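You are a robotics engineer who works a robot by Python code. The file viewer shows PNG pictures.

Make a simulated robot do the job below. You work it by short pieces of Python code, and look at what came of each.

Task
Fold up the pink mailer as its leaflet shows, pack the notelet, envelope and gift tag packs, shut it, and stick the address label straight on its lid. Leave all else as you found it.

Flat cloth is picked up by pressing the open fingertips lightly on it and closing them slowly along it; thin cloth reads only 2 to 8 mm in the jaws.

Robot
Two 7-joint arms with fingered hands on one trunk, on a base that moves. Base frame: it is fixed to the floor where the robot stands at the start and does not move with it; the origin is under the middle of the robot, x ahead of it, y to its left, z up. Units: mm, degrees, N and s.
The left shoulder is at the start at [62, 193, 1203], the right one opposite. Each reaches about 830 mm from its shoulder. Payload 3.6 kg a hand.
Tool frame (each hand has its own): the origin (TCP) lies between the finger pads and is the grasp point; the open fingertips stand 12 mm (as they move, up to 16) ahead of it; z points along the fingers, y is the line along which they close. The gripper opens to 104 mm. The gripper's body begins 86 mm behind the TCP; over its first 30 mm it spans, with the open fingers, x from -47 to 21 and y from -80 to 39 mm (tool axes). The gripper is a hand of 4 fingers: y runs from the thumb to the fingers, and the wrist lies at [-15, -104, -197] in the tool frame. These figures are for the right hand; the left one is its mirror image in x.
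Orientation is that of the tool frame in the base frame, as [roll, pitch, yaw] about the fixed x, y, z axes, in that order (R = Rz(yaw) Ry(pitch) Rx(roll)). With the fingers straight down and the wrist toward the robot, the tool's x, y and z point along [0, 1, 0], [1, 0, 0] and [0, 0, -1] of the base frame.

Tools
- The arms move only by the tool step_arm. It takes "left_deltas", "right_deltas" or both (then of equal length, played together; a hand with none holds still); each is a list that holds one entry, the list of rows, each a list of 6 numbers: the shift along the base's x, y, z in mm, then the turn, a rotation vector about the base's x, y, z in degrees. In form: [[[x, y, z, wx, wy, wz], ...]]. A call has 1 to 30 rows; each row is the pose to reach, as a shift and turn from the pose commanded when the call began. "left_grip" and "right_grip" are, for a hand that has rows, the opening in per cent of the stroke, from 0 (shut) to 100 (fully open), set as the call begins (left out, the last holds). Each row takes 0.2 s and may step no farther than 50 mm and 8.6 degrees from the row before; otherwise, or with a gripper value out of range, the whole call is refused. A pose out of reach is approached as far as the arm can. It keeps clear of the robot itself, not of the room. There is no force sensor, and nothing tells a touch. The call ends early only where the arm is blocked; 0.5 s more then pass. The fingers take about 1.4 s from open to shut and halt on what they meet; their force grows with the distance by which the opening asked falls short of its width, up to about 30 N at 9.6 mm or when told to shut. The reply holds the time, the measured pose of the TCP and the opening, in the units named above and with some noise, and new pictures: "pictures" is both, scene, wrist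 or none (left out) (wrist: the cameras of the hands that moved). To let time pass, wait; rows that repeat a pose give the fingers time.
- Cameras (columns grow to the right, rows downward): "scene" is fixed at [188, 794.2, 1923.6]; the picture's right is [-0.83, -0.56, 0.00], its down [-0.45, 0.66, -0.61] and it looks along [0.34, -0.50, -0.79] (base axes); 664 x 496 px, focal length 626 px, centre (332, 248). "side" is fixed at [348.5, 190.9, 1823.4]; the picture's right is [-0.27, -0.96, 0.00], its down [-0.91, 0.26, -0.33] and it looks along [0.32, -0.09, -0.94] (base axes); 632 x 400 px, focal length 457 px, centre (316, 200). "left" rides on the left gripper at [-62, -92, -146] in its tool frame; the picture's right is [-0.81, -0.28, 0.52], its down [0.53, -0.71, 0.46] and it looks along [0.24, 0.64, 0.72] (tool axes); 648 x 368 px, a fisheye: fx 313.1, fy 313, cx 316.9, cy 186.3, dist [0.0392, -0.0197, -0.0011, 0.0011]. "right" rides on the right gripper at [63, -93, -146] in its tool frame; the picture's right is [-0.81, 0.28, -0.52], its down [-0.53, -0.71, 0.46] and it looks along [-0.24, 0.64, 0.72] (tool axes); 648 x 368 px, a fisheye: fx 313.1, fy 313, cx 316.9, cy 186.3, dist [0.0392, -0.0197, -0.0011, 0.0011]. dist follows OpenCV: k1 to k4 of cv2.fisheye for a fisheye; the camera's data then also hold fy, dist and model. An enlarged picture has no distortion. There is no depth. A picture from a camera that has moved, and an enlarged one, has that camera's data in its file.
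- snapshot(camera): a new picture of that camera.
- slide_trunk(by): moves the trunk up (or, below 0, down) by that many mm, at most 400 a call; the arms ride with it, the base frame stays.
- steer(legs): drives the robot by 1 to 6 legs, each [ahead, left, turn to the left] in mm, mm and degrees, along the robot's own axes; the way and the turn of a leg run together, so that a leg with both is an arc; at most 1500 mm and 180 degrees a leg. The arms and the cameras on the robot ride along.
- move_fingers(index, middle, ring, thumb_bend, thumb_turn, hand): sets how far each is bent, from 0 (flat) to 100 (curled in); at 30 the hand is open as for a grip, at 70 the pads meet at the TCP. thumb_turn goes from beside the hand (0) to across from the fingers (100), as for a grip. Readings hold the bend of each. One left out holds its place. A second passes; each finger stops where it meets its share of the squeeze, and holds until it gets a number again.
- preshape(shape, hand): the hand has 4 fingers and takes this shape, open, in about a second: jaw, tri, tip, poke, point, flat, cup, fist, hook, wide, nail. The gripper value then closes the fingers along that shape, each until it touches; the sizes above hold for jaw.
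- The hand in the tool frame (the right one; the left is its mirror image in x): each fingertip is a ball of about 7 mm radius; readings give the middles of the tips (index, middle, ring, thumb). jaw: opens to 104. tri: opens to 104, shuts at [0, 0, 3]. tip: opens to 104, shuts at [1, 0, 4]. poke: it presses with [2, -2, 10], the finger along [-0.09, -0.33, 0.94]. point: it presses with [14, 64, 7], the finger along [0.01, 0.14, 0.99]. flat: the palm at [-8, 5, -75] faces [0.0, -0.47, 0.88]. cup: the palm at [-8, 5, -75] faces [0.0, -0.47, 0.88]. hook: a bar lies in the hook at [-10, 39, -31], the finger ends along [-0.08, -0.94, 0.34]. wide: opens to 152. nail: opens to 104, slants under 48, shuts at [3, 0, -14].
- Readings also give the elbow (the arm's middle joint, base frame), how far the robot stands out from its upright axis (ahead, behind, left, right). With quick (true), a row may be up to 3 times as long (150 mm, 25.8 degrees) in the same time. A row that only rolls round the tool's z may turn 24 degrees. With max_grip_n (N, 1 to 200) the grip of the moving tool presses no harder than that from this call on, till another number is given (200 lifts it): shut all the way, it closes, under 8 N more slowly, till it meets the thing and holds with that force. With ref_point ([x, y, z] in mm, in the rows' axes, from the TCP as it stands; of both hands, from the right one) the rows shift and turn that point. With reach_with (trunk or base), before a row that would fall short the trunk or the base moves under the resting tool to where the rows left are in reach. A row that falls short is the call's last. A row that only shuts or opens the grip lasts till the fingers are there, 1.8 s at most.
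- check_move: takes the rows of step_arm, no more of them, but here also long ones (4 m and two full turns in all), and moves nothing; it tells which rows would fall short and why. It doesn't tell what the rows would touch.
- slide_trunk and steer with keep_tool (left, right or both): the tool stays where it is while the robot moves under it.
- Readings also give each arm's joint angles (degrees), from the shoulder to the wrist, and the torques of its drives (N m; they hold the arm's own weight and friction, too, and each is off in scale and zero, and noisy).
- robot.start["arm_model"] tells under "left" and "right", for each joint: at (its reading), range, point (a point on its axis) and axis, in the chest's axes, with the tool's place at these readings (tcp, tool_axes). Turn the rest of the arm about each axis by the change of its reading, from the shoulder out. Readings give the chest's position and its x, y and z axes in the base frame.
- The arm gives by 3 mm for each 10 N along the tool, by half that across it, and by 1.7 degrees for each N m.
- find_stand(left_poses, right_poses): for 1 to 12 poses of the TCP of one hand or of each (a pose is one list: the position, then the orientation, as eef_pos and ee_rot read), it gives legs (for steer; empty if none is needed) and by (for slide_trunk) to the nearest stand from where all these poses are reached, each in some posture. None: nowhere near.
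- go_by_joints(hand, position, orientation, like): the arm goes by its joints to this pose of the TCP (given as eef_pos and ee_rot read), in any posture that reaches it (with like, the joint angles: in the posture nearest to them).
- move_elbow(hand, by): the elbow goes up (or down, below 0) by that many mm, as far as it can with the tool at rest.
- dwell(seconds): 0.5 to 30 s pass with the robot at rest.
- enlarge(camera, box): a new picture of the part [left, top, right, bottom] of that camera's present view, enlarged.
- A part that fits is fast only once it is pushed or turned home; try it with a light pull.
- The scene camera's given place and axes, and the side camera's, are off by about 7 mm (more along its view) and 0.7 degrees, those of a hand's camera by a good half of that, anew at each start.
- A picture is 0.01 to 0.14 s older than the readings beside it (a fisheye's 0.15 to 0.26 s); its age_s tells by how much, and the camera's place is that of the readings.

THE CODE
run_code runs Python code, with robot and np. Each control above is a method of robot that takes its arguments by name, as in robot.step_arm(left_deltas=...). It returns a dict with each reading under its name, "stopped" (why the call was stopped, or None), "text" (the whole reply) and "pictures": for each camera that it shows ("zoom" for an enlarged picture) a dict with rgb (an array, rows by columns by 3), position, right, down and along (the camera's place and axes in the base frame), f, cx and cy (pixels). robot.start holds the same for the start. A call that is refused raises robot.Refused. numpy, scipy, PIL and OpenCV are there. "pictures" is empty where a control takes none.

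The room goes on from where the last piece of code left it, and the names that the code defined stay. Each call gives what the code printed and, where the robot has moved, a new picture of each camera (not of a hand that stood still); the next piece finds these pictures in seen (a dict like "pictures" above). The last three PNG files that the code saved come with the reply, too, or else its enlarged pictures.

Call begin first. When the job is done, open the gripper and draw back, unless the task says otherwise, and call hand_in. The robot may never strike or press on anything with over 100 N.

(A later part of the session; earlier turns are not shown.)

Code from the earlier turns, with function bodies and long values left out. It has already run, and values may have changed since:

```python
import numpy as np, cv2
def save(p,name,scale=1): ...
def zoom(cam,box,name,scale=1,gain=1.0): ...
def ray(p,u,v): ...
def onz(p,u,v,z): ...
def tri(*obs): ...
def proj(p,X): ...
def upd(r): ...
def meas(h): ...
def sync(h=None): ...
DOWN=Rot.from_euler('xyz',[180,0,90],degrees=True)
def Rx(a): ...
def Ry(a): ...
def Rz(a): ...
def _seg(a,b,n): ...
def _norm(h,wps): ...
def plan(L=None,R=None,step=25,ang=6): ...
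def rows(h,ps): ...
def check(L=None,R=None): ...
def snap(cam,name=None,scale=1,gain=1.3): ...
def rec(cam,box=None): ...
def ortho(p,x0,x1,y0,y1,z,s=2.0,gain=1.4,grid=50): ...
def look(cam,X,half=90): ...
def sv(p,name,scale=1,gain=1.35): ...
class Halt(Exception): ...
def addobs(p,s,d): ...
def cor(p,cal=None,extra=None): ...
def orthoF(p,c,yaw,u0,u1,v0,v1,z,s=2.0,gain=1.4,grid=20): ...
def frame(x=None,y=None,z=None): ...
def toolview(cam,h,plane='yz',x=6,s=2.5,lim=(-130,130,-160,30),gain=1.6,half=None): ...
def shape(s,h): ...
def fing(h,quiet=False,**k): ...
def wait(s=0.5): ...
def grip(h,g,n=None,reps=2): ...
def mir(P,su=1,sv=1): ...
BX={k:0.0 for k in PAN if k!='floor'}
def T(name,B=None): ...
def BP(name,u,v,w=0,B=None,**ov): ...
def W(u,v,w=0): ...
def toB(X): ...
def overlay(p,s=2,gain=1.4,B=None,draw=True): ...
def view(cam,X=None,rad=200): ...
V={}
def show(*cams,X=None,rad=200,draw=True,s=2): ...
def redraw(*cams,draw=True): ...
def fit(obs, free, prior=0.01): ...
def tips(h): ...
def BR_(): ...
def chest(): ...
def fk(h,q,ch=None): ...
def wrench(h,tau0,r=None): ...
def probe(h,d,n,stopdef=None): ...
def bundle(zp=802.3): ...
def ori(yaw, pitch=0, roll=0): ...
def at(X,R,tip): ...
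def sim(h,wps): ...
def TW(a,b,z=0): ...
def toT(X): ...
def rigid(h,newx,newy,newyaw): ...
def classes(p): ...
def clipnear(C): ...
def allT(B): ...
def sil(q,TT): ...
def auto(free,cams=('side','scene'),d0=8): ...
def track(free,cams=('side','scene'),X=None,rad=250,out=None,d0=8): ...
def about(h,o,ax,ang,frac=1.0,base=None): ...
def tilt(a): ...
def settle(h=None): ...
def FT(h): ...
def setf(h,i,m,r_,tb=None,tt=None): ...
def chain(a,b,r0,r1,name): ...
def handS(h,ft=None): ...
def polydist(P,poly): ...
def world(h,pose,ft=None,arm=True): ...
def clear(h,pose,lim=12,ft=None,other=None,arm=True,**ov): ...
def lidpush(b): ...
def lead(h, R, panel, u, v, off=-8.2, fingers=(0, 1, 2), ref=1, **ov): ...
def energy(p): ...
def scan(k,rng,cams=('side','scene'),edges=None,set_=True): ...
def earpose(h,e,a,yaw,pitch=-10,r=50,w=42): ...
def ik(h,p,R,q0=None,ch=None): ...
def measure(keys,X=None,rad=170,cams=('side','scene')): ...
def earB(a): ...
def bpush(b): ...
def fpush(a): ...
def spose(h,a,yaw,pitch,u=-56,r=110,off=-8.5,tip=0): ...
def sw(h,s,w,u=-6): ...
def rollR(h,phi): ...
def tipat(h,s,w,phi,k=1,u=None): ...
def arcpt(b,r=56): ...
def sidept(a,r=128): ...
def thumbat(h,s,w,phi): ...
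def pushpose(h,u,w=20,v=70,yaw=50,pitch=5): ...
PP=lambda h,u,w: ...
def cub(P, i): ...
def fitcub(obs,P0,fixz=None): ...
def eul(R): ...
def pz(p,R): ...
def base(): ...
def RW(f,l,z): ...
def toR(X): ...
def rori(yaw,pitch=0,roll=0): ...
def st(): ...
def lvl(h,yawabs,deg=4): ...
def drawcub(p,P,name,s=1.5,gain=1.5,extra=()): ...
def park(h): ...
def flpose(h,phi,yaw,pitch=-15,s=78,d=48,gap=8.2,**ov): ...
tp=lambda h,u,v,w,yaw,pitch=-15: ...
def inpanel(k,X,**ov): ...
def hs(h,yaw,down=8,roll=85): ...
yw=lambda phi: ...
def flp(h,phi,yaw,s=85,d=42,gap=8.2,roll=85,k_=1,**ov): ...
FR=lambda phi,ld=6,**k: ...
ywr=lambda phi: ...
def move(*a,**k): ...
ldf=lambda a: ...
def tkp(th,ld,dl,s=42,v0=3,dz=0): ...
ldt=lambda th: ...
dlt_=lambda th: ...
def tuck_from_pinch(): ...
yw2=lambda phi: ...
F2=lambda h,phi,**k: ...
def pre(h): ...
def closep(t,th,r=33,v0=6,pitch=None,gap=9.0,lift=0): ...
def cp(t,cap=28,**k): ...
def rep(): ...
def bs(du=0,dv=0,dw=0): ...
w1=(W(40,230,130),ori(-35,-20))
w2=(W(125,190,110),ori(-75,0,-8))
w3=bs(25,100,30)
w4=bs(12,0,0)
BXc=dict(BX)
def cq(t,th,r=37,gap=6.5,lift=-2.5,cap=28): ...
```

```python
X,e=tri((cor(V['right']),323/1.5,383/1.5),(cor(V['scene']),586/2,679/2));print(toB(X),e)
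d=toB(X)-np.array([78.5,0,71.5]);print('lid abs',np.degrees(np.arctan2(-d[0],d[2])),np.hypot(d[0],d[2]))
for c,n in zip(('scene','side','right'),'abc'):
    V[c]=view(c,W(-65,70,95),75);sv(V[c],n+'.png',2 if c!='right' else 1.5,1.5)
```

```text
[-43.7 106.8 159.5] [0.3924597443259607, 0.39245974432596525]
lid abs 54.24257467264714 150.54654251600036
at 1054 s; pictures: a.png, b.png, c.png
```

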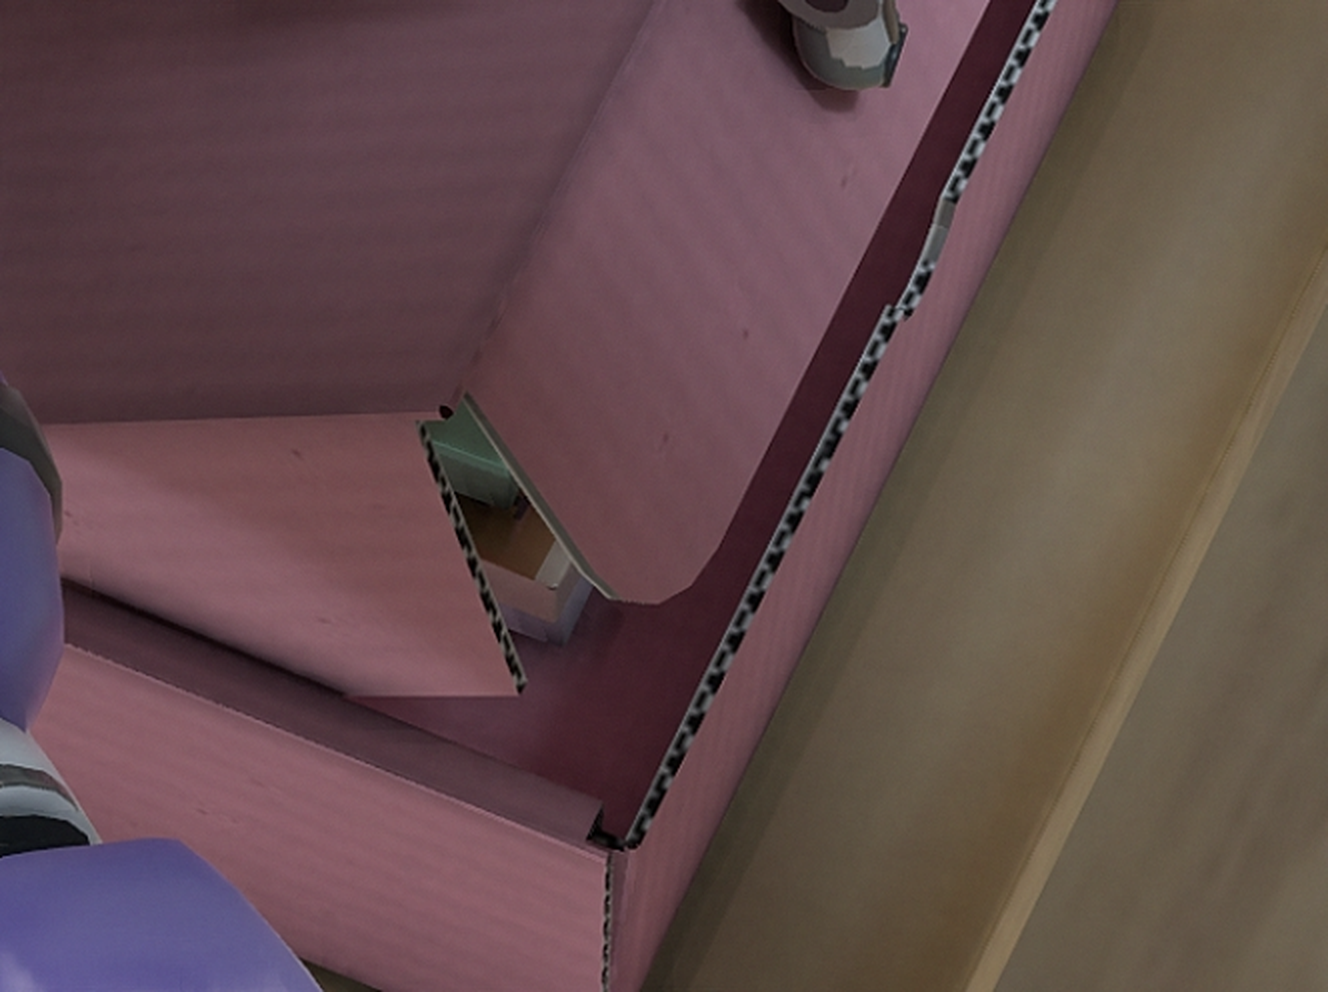

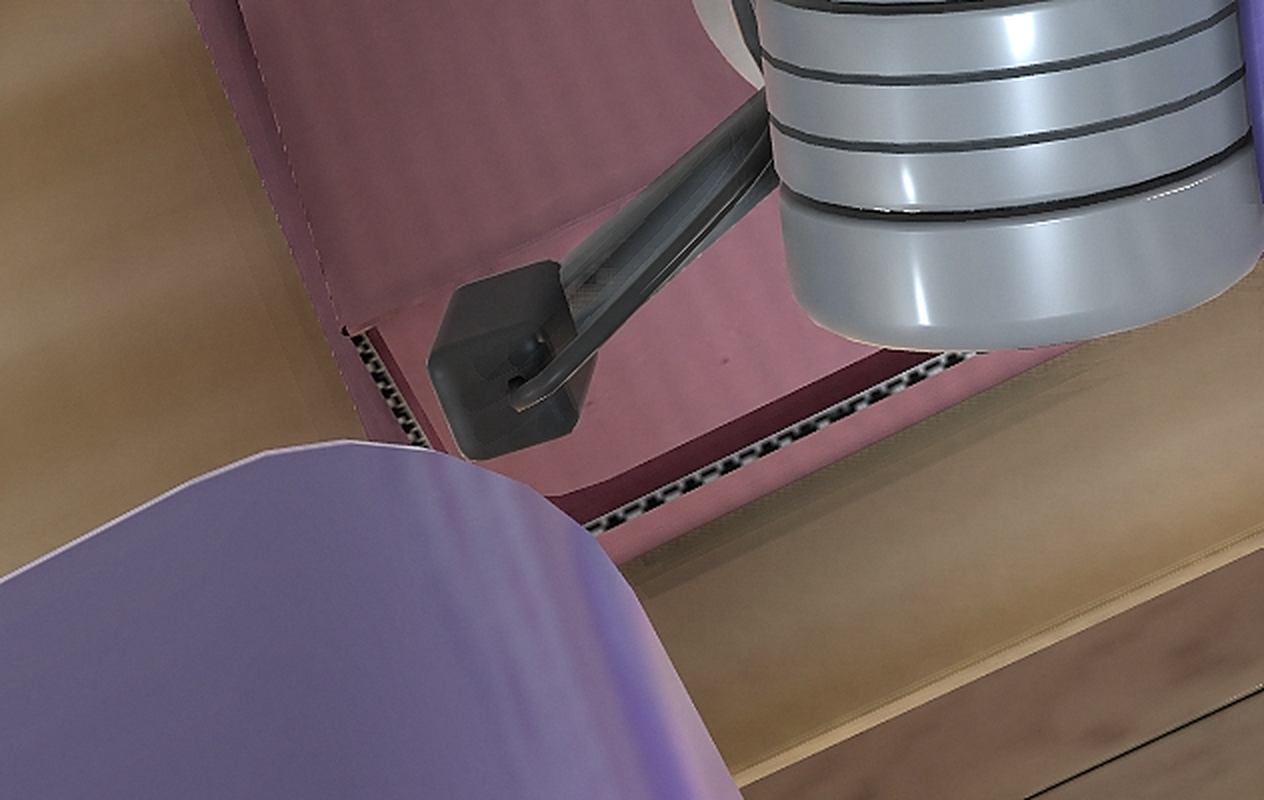

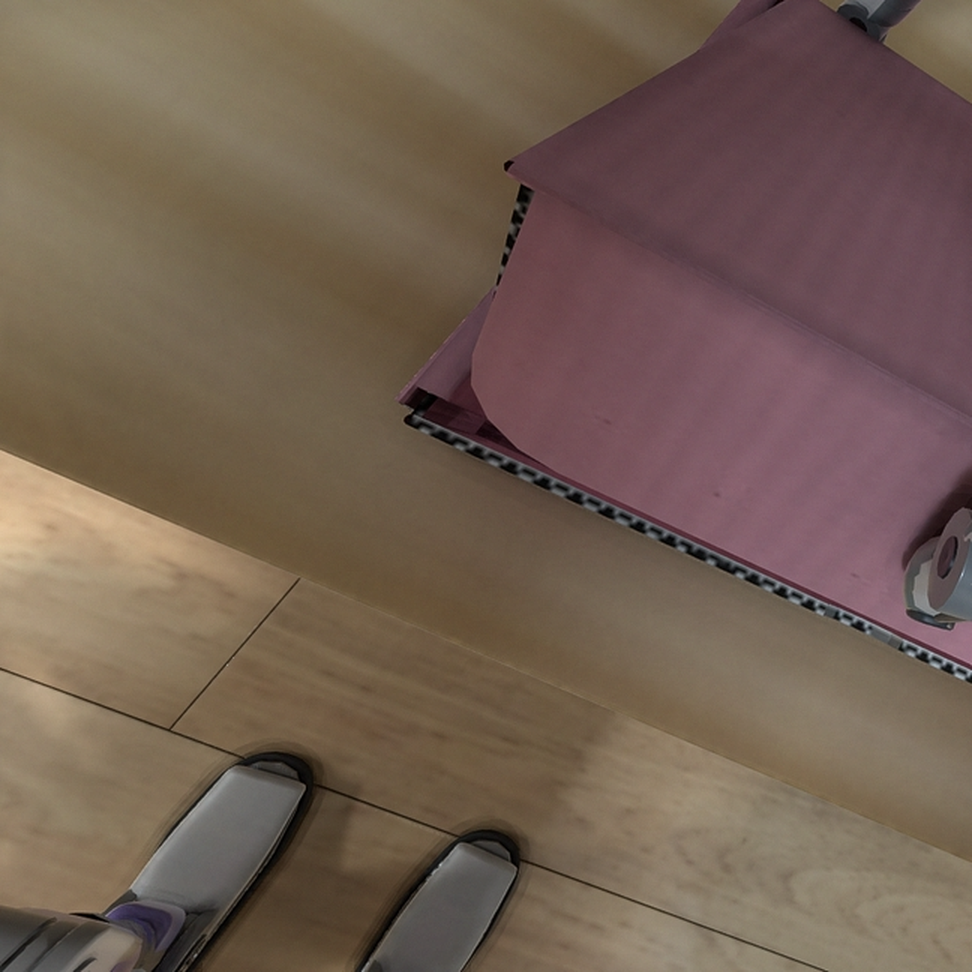

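```python
move(R=[cq(t,th)[0] for t,th in ((53,101),(54,104),(55.5,107),(57,109),(59,109))],step=2.5,ang=2)
wait(0.8)
track(['lid','tuck'],X=W(-20,0,90),rad=150,d0=4,out=());rep()
for c,n in zip(('scene','side','right'),'abc'):
    V[c]=view(c,W(-55,30,85),100);save(overlay(V[c],2 if c!='right' else 1.5,1.5),n+'.png')
```

```text
right [561.  210.8 914.1] err [-1.7 -0.3 -0.6] rot err [ 0.1  0.3 -0.1] w 81.0
auto {'x': 581.3, 'y': 208.2, 'yaw': 9.8, 'lid': 56.5, 'tuck': 110.9} 2809 T [605.5 120.7]
idx [209.1  11.8   1.5] [ 27.5  11.8 106. ]
mid [208.7  -5.5   1.3] [ 27.9  -5.5 105.9]
ring [210.5 -22.3  -0.5] [ 27.5 -22.3 108.5]
thumb [347.5   7.4 -12. ] [-67.2   7.4 111.6]
tuck tip [-59.2   0.   94.6] crease [-42.8   0.  158. ] hinge [78.5  0.  71.5] Ftop [-78.5   0.   71.5]
{'right_width': 81.1, 'right_bend': [39.0, 39.0, 39.0, 39.0, 98.0], 'right_fingertips': [[6.3, 47.3, 3.9], [-11.0, 48.0, 3.9], [-27.8, 47.7, 1.3], [0.4, -47.5, 3.4]]}
at 1058 s; pictures: scene, right, side, a.png, b.png, c.png
```

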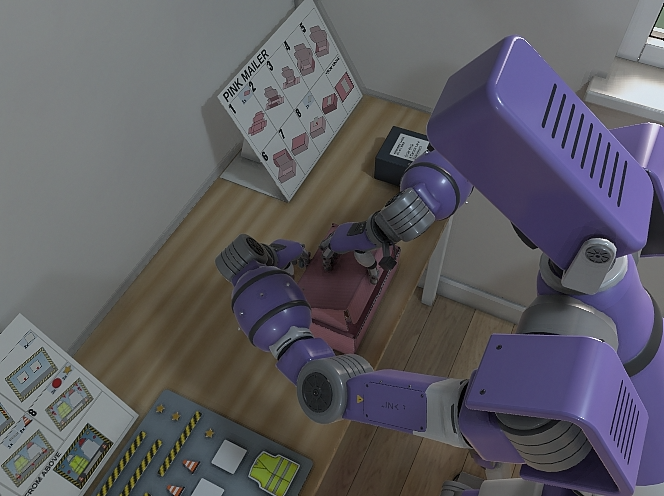

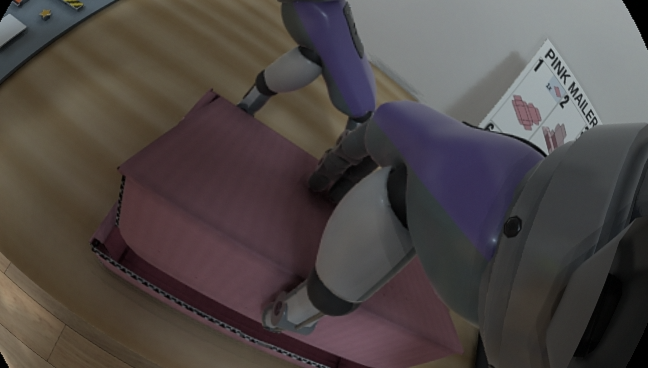

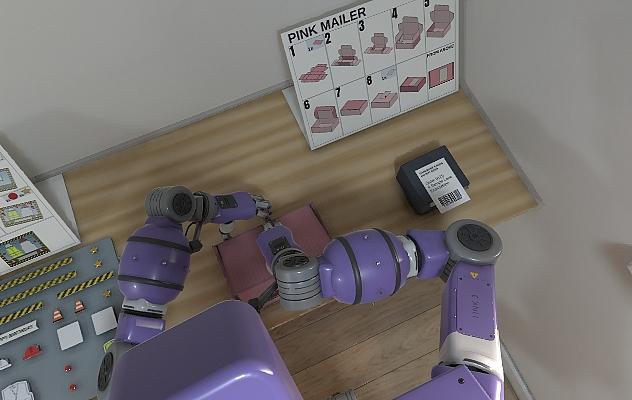

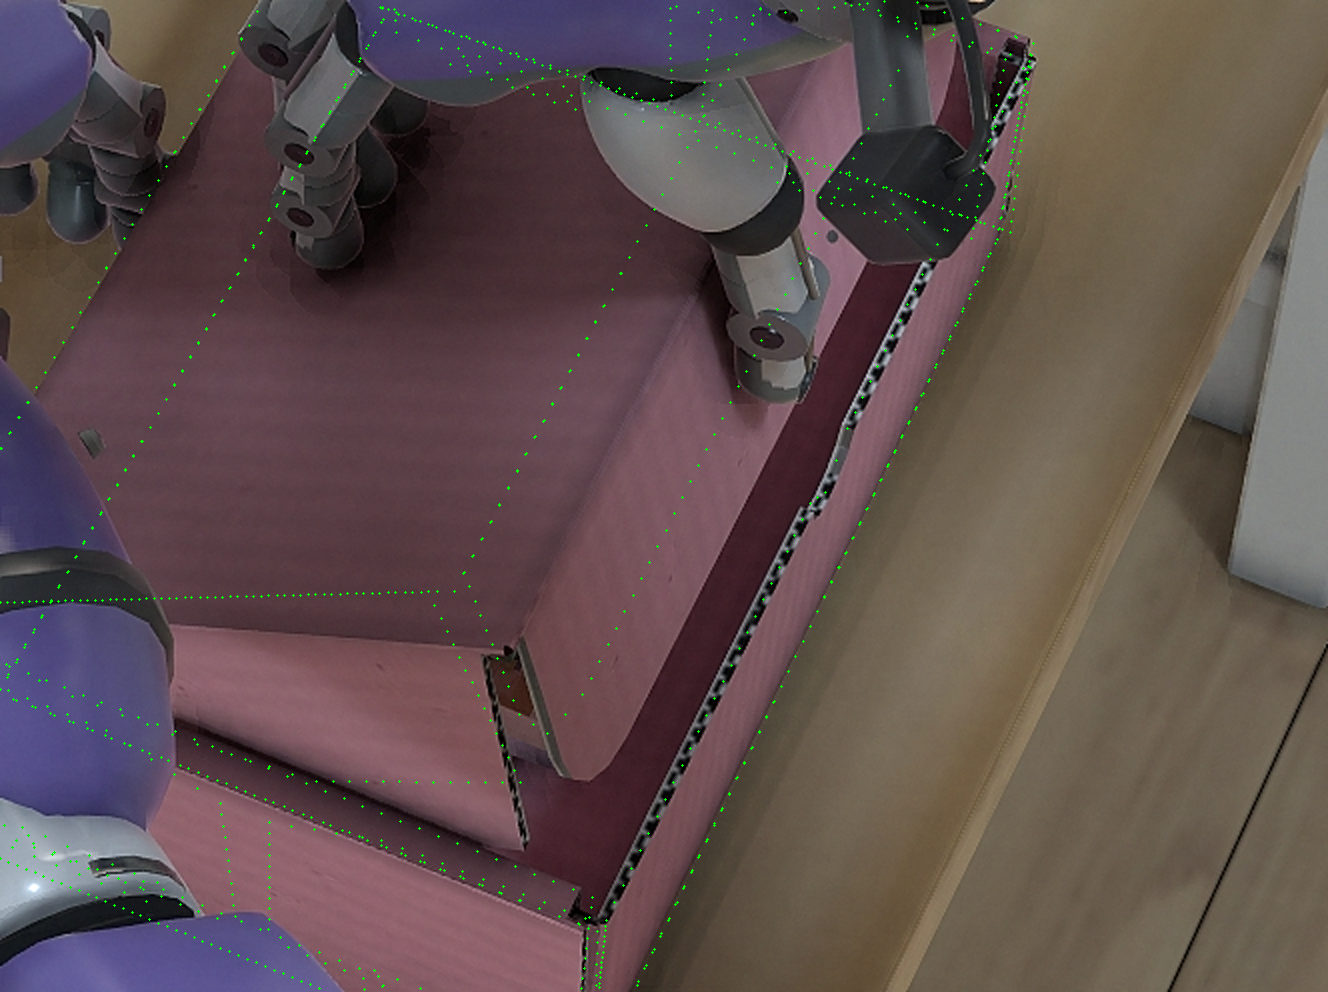

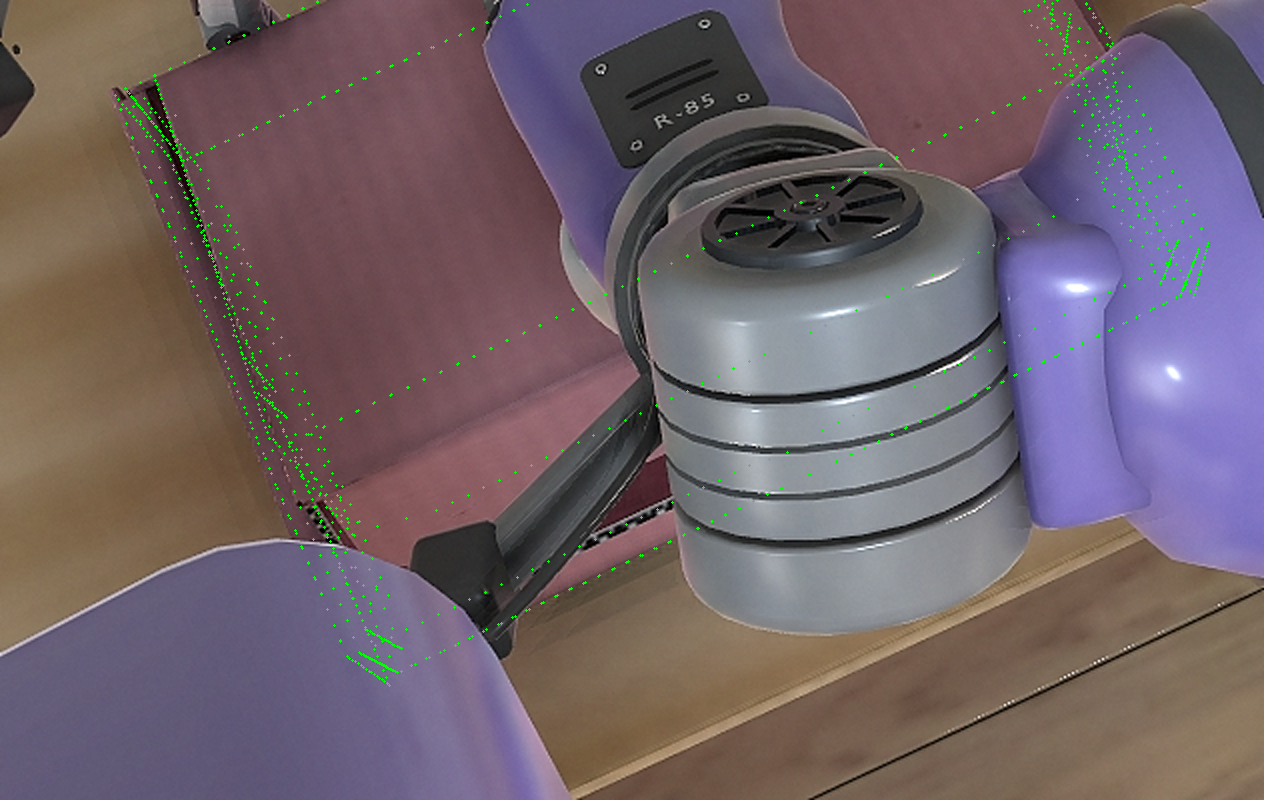

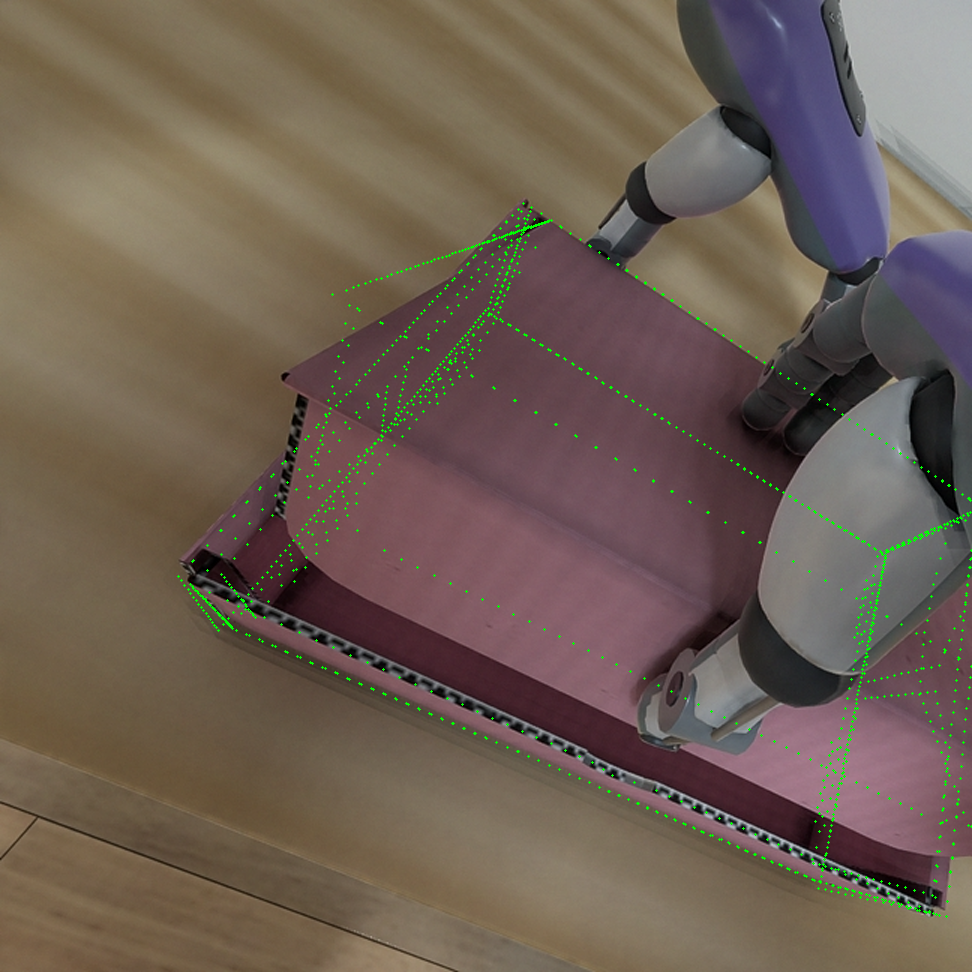

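```python
from scipy.optimize import least_squares
def fitlid(corner,edge):
    def f(x):
        o=[]
        for c,u,v in corner:
            s=1.5 if c in('left','right') else 2;o+=list(proj(cor(V[c]),BP('lid',296.5,107,-1,lid=x[0],tuck=x[1]))[0]-np.array([u,v])/s)
        for c,u,v in edge:
            s=1.5 if c in('left','right') else 2;a,b=proj(cor(V[c]),np.array([BP('tuck',362,80,-1,lid=x[0],tuck=x[1]),BP('tuck',362,-80,-1,lid=x[0],tuck=x[1])]))
            d=(b-a)/np.linalg.norm(b-a);q=np.array([u,v])/s-a;o.append(d[0]*q[1]-d[1]*q[0])
        return o
    s=least_squares(f,[BX['lid'],BX['tuck']]);BX['lid'],BX['tuck']=map(float,s.x);print(s.x,np.round(s.fun,1))
fitlid([('right',285,377),('scene',510,651)],[('scene',700,598),('right',500,667)]);rep()
for c,n in zip(('side','right','scene'),'abc'):
    V[c]=view(c,W(10,-110,80),75);save(overlay(V[c],2 if c!='right' else 1.5,1.7,draw=False),n+'.png')
```

```text
[ 64.1 105.7] [ 5.8  3.  -3.7  1.6 -0.1  0.1]
idx [208.7  11.8  -6.6] [ 27.5  11.8 106. ]
mid [208.3  -5.5  -6.7] [ 27.9  -5.5 105.9]
ring [209.9 -22.3  -8.8] [ 27.5 -22.3 108.5]
thumb [328.4   7.4  -7.5] [-67.2   7.4 111.6]
tuck tip [-67.    0.   77.2] crease [-53.1   0.  141.2] hinge [78.5 -0.  71.5] Ftop [-78.5   0.   71.5]
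{'right_width': 81.1, 'right_bend': [39.0, 39.0, 39.0, 39.0, 98.0], 'right_fingertips': [[6.3, 47.3, 3.9], [-11.0, 48.0, 3.9], [-27.8, 47.7, 1.3], [0.4, -47.5, 3.4]]}
at 1058 s; pictures: a.png, b.png, c.png
```

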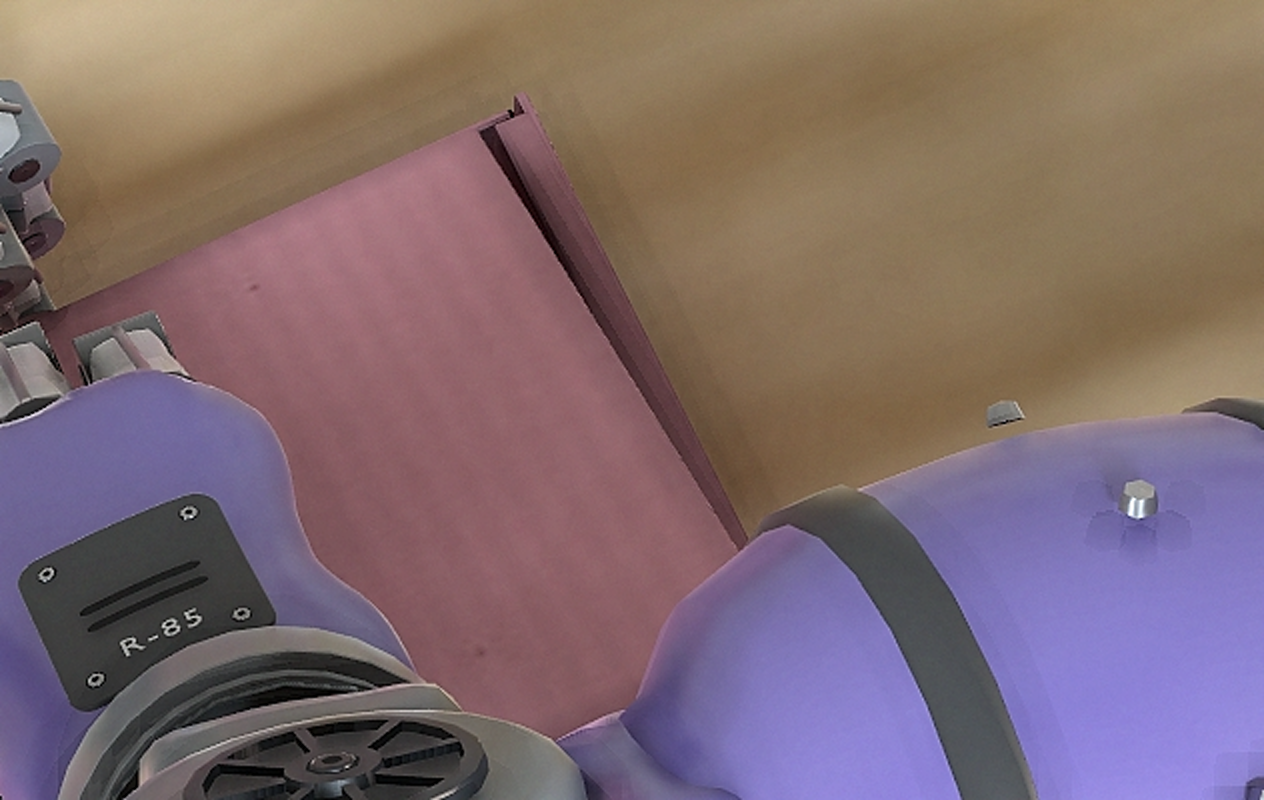

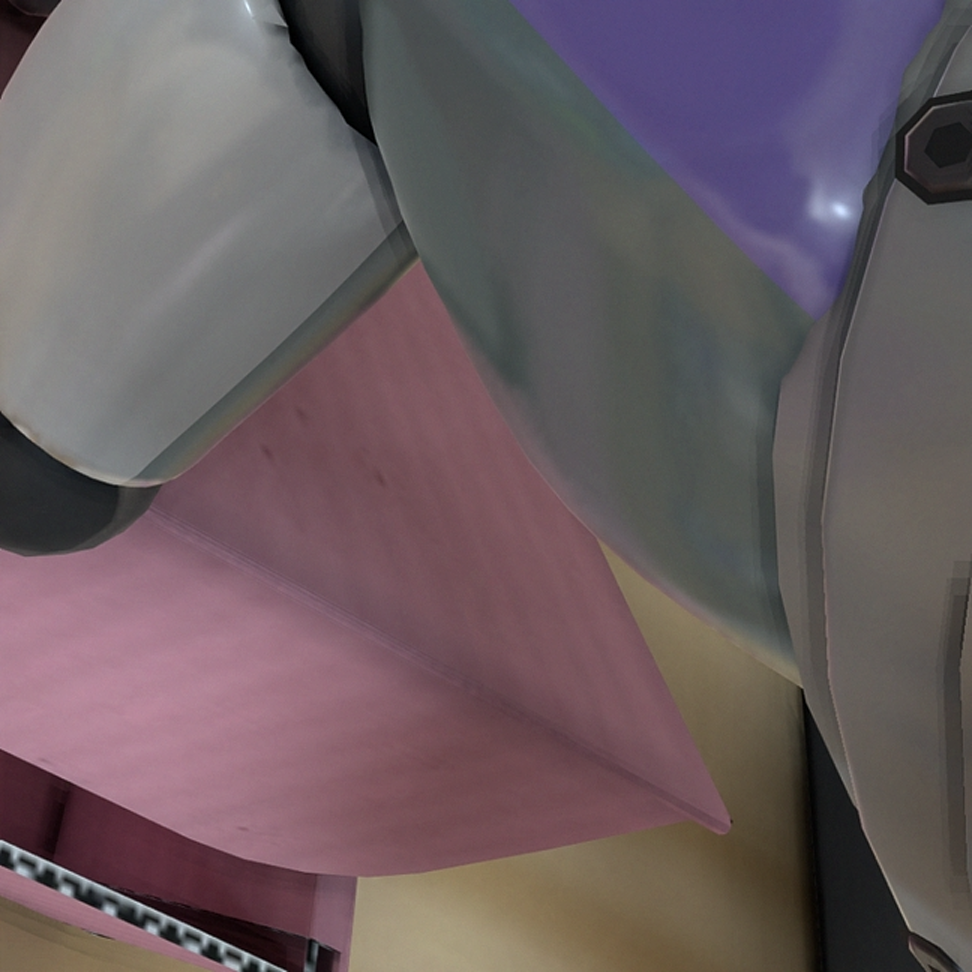

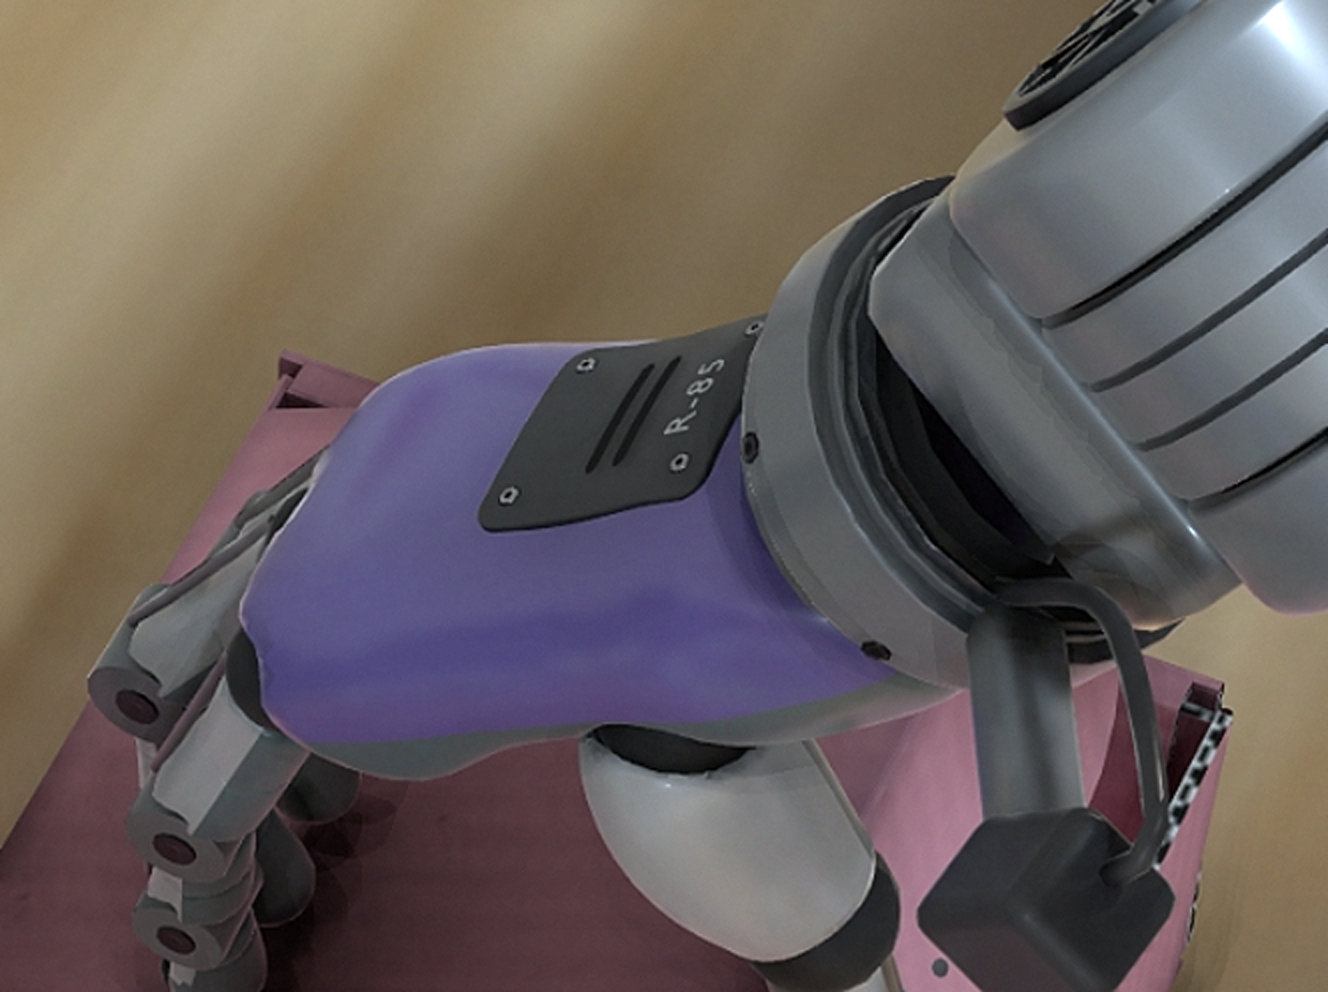

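```python
path=[cq(t,th)[0] for t,th in ((61,108.5),(63,108),(65,107.5),(67,107),(69,106.5))]
clear('right',path[-1],other=meas('left'),lim=10,lid=74,tuck=102);sim('right',[meas('right'),path[-1]])
move(R=path,step=3,ang=2)
wait(0.8)
BX['lid']=74;BX['tuck']=102;rep()
for c,n in zip(('scene','side','right'),'abc'):
    V[c]=view(c,W(-45,10,75),120);save(overlay(V[c],2 if c!='right' else 1.5,1.5),n+'.png')
```

```text
tuck:thumb3 -2 | lid:index3 1 | lid:middle3 1 | lid:ring3 3 | tuck:thumb2 4 | lid:thumb2 4 | lid:thumb3 7 | F:thumb3 9
[ 79.  41. -72. 130.  32. -94.  77.] 0.0 elbow [ 446.4 -103.8 1072.8] wrist [ 470.7  181.3 1116.5]
[ 74.  43. -78. 135.  14. -93.  81.] 0.0 elbow [ 428.9 -114.5 1057.1] wrist [ 430.1  174.  1082.1]
right [552.9 209.6 900.1] err [-1.1  0.6  0.9] rot err [ 0.1 -0.1 -0. ] w 79.6
idx [212.1  12.6 -10.2] [ 20.3  12.6 101.2]
mid [212.   -5.4  -9.6] [ 20.1  -5.4 100.5]
ring [213.6 -22.2 -11.7] [ 19.3 -22.2 103. ]
thumb [326.    6.6 -11.1] [-77.3   6.6  89.4]
tuck tip [-70.   -0.   52.4] crease [-63.1  -0.  117.6] hinge [78.5 -0.  71.5] Ftop [-78.5   0.   71.5]
{'right_width': 79.9, 'right_bend': [39.0, 39.0, 39.0, 38.0, 98.0], 'right_fingertips': [[7.0, 48.0, 3.3], [-11.0, 48.0, 3.9], [-27.8, 47.7, 1.3], [-0.2, -50.2, 2.7]]}
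at 1061 s; pictures: scene, right, side, a.png, b.png, c.png
```

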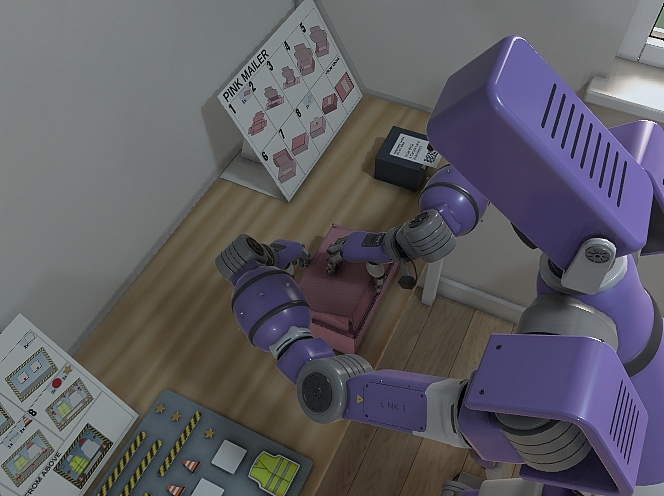

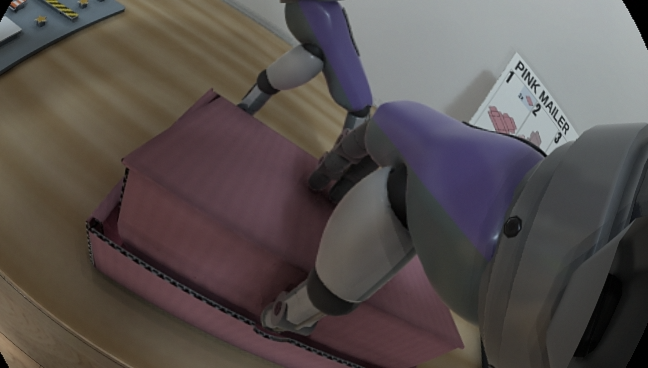

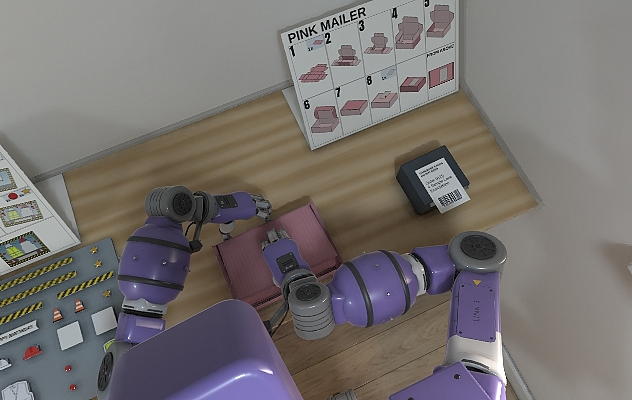

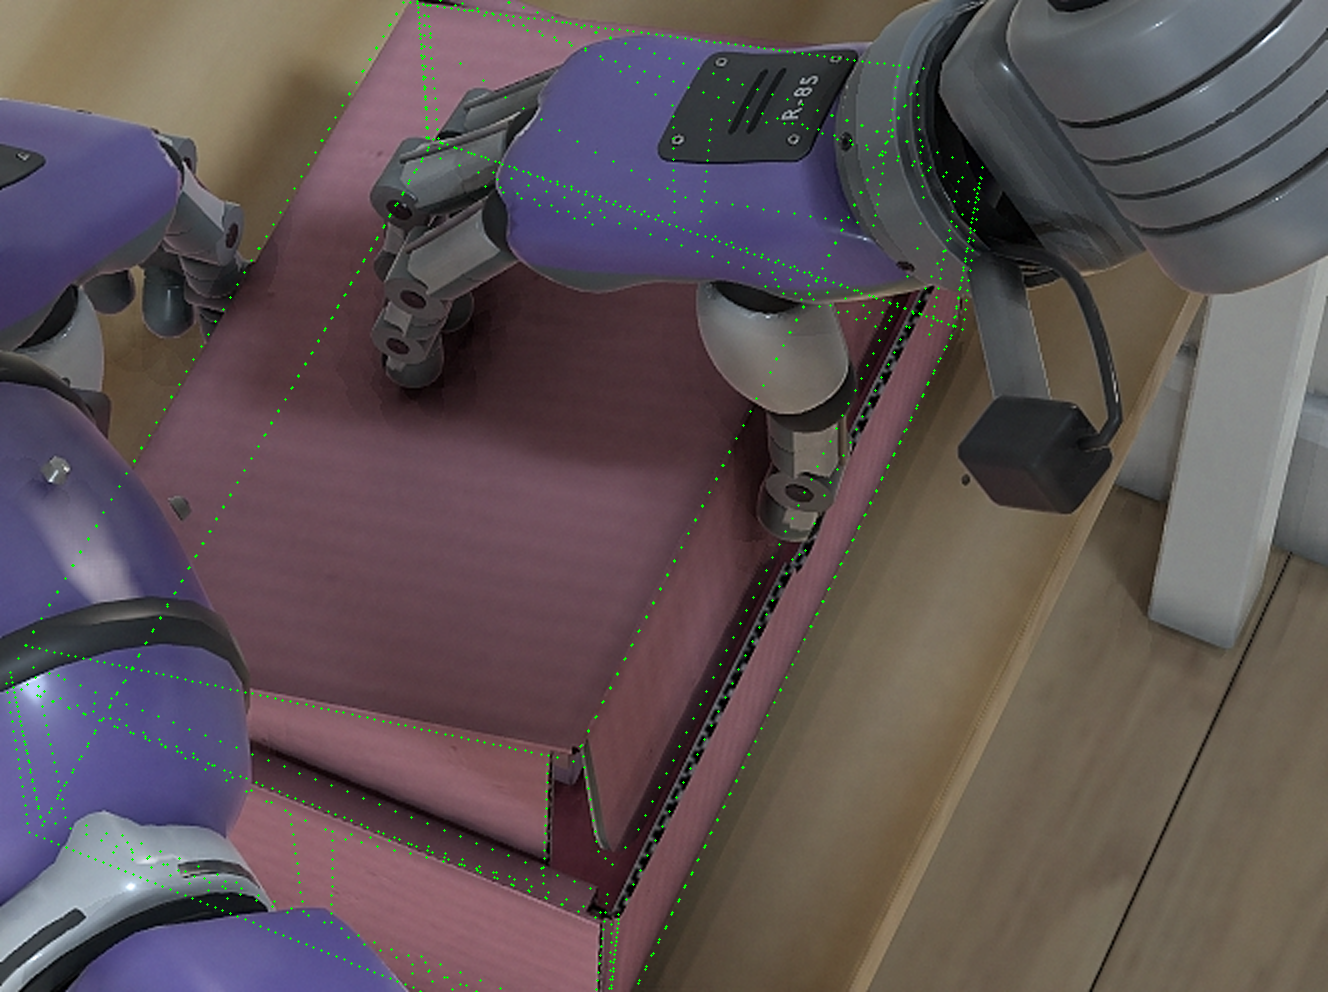

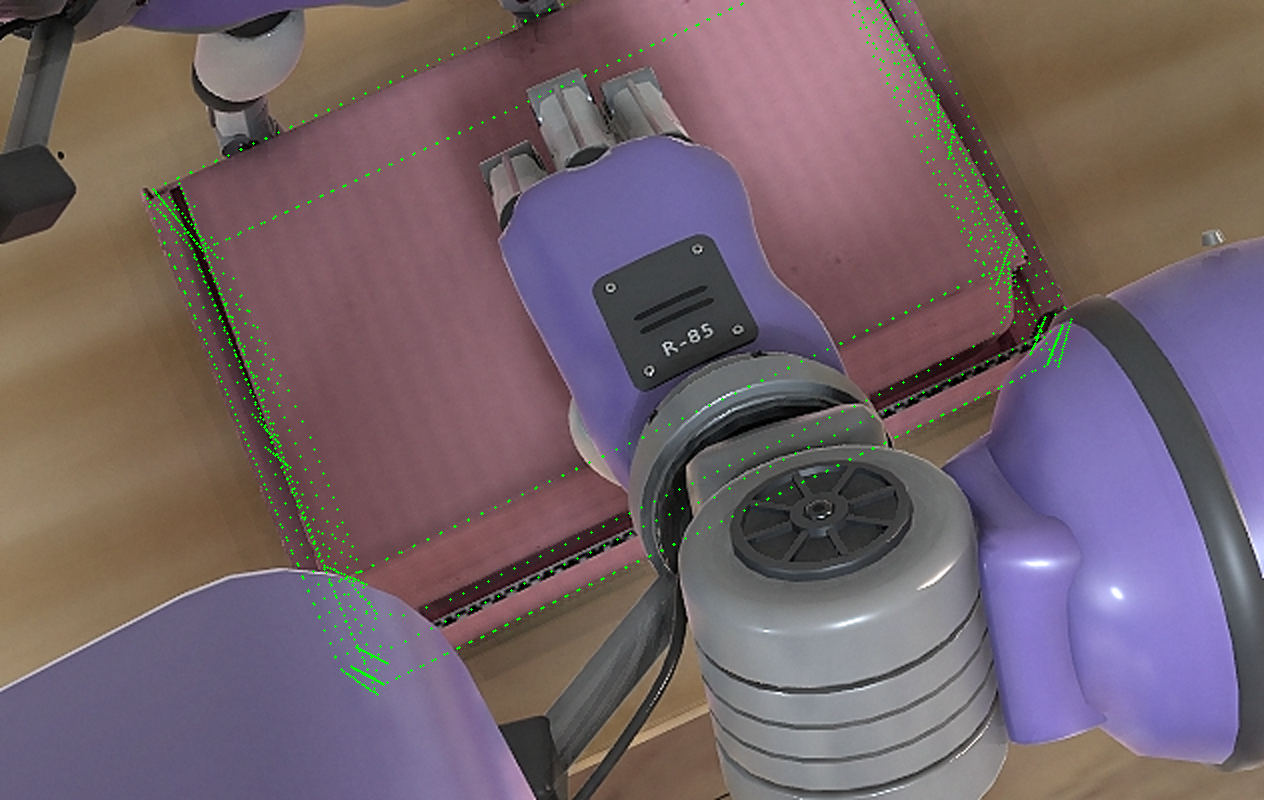

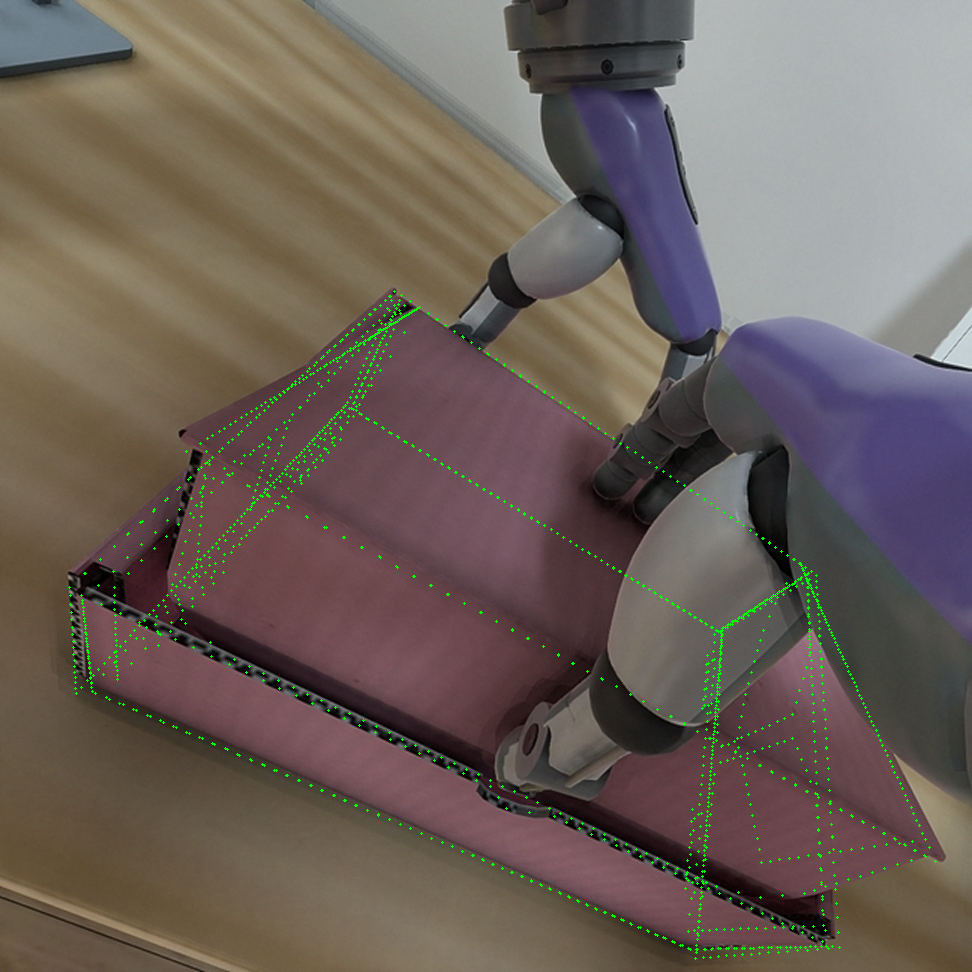

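```python
fing('right',thumb_bend=24);settle('right');rep()
ft=FT('right');fi=(ft[0]+ft[1])/2
def lp(t,pitch,r=65,gap=6.5,v=3):
    return at(BP('lid',147.5+r,v,-gap,lid=t+90-BX['B']),ori(0,pitch),fi)
seq=[(71,-5),(74,-2),(78,2),(82,6),(86,10)]
for t,p in seq:
    P=lp(t,p);print(t,toB(P[0]),toB(P[0]+P[1].apply(ft[3])));clear('right',P,other=meas('left'),lim=10,lid=t+2,tuck=96 if t<80 else 88)
sim('right',[lp(*s) for s in seq])
for c,n in zip(('scene','right'),'ab'):
    V[c]=view(c,W(-45,10,75),120);save(overlay(V[c],2 if c!='right' else 1.5,1.5,draw=False),n+'.png')
```

```text
{'thumb_bend': 24} [39.0, 39.0, 39.0, 33.0, 99.0] [[6.2, 48.6, 2.8], [-11.2, 47.8, 2.6], [-27.8, 47.7, 1.3], [-3.7, -64.2, -0.3]] 
right [39.0, 39.0, 39.0, 33.0, 99.0] [[6.2, 48.6, 2.8], [-11.2, 47.8, 2.6], [-27.8, 47.7, 1.3], [-3.7, -64.2, -0.3]]
idx [208.   10.  -10.5] [ 24.2  10.  100.2]
mid [209.   -7.4 -10.3] [ 23.2  -7.4 100.3]
ring [209.9 -24.  -11.3] [ 22.7 -24.  101.5]
thumb [327.4   1.5 -21.9] [-88.2   1.5  89.1]
tuck tip [-70.   -0.   52.4] crease [-63.1  -0.  117.6] hinge [78.5 -0.  71.5] Ftop [-78.5   0.   71.5]
{'right_width': 97.4, 'right_bend': [39.0, 39.0, 39.0, 33.0, 99.0], 'right_fingertips': [[6.2, 48.6, 2.8], [-11.2, 47.8, 2.6], [-27.8, 47.7, 1.3], [-3.7, -64.2, -0.3]]}
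71 [-29.1   5.5  97.3] [-93.    1.8  92. ]
lid:middle3 -2 | lid:index3 -2 | lid:ring3 -1
74 [-30.4   5.5  96.6] [-94.6   1.8  94.7]
lid:middle3 -2 | lid:index3 -2 | lid:ring3 -1
78 [-31.8   5.5  95.7] [-95.9   1.8  98.2]
lid:index3 -2 | lid:middle3 -2 | lid:ring3 -0
82 [-32.6   5.5  94.7] [-96.4   1.8 101.7]
lid:index3 -2 | lid:middle3 -2 | lid:ring3 -0
86 [-32.9   5.5  93.5] [-96.    1.8 104.9]
lid:index3 -2 | lid:middle3 -2 | lid:ring3 -0
[ 74.  43. -77. 135.  17. -92.  80.] 0.0 elbow [ 429.8 -114.9 1058.2] wrist [ 434.8  173.2 1086.2]
[ 75.  43. -76. 134.  21. -93.  79.] 0.0 elbow [ 432.9 -113.  1060.6] wrist [ 443.3  174.6 1091.7]
[ 76.  42. -74. 132.  27. -93.  78.] 0.0 elbow [ 436.9 -110.1 1063.5] wrist [ 455.5  176.8 1098. ]
[ 77.  42. -73. 130.  33. -93.  76.] 0.0 elbow [ 440.8 -106.7 1066. ] wrist [ 468.7  179.1 1103.3]
[ 78.  41. -71. 127.  38. -94.  74.] 0.0 elbow [ 444.7 -102.8 1068. ] wrist [ 482.9  181.5 1107.4]
at 1063 s; pictures: scene, right, side, a.png, b.png
```

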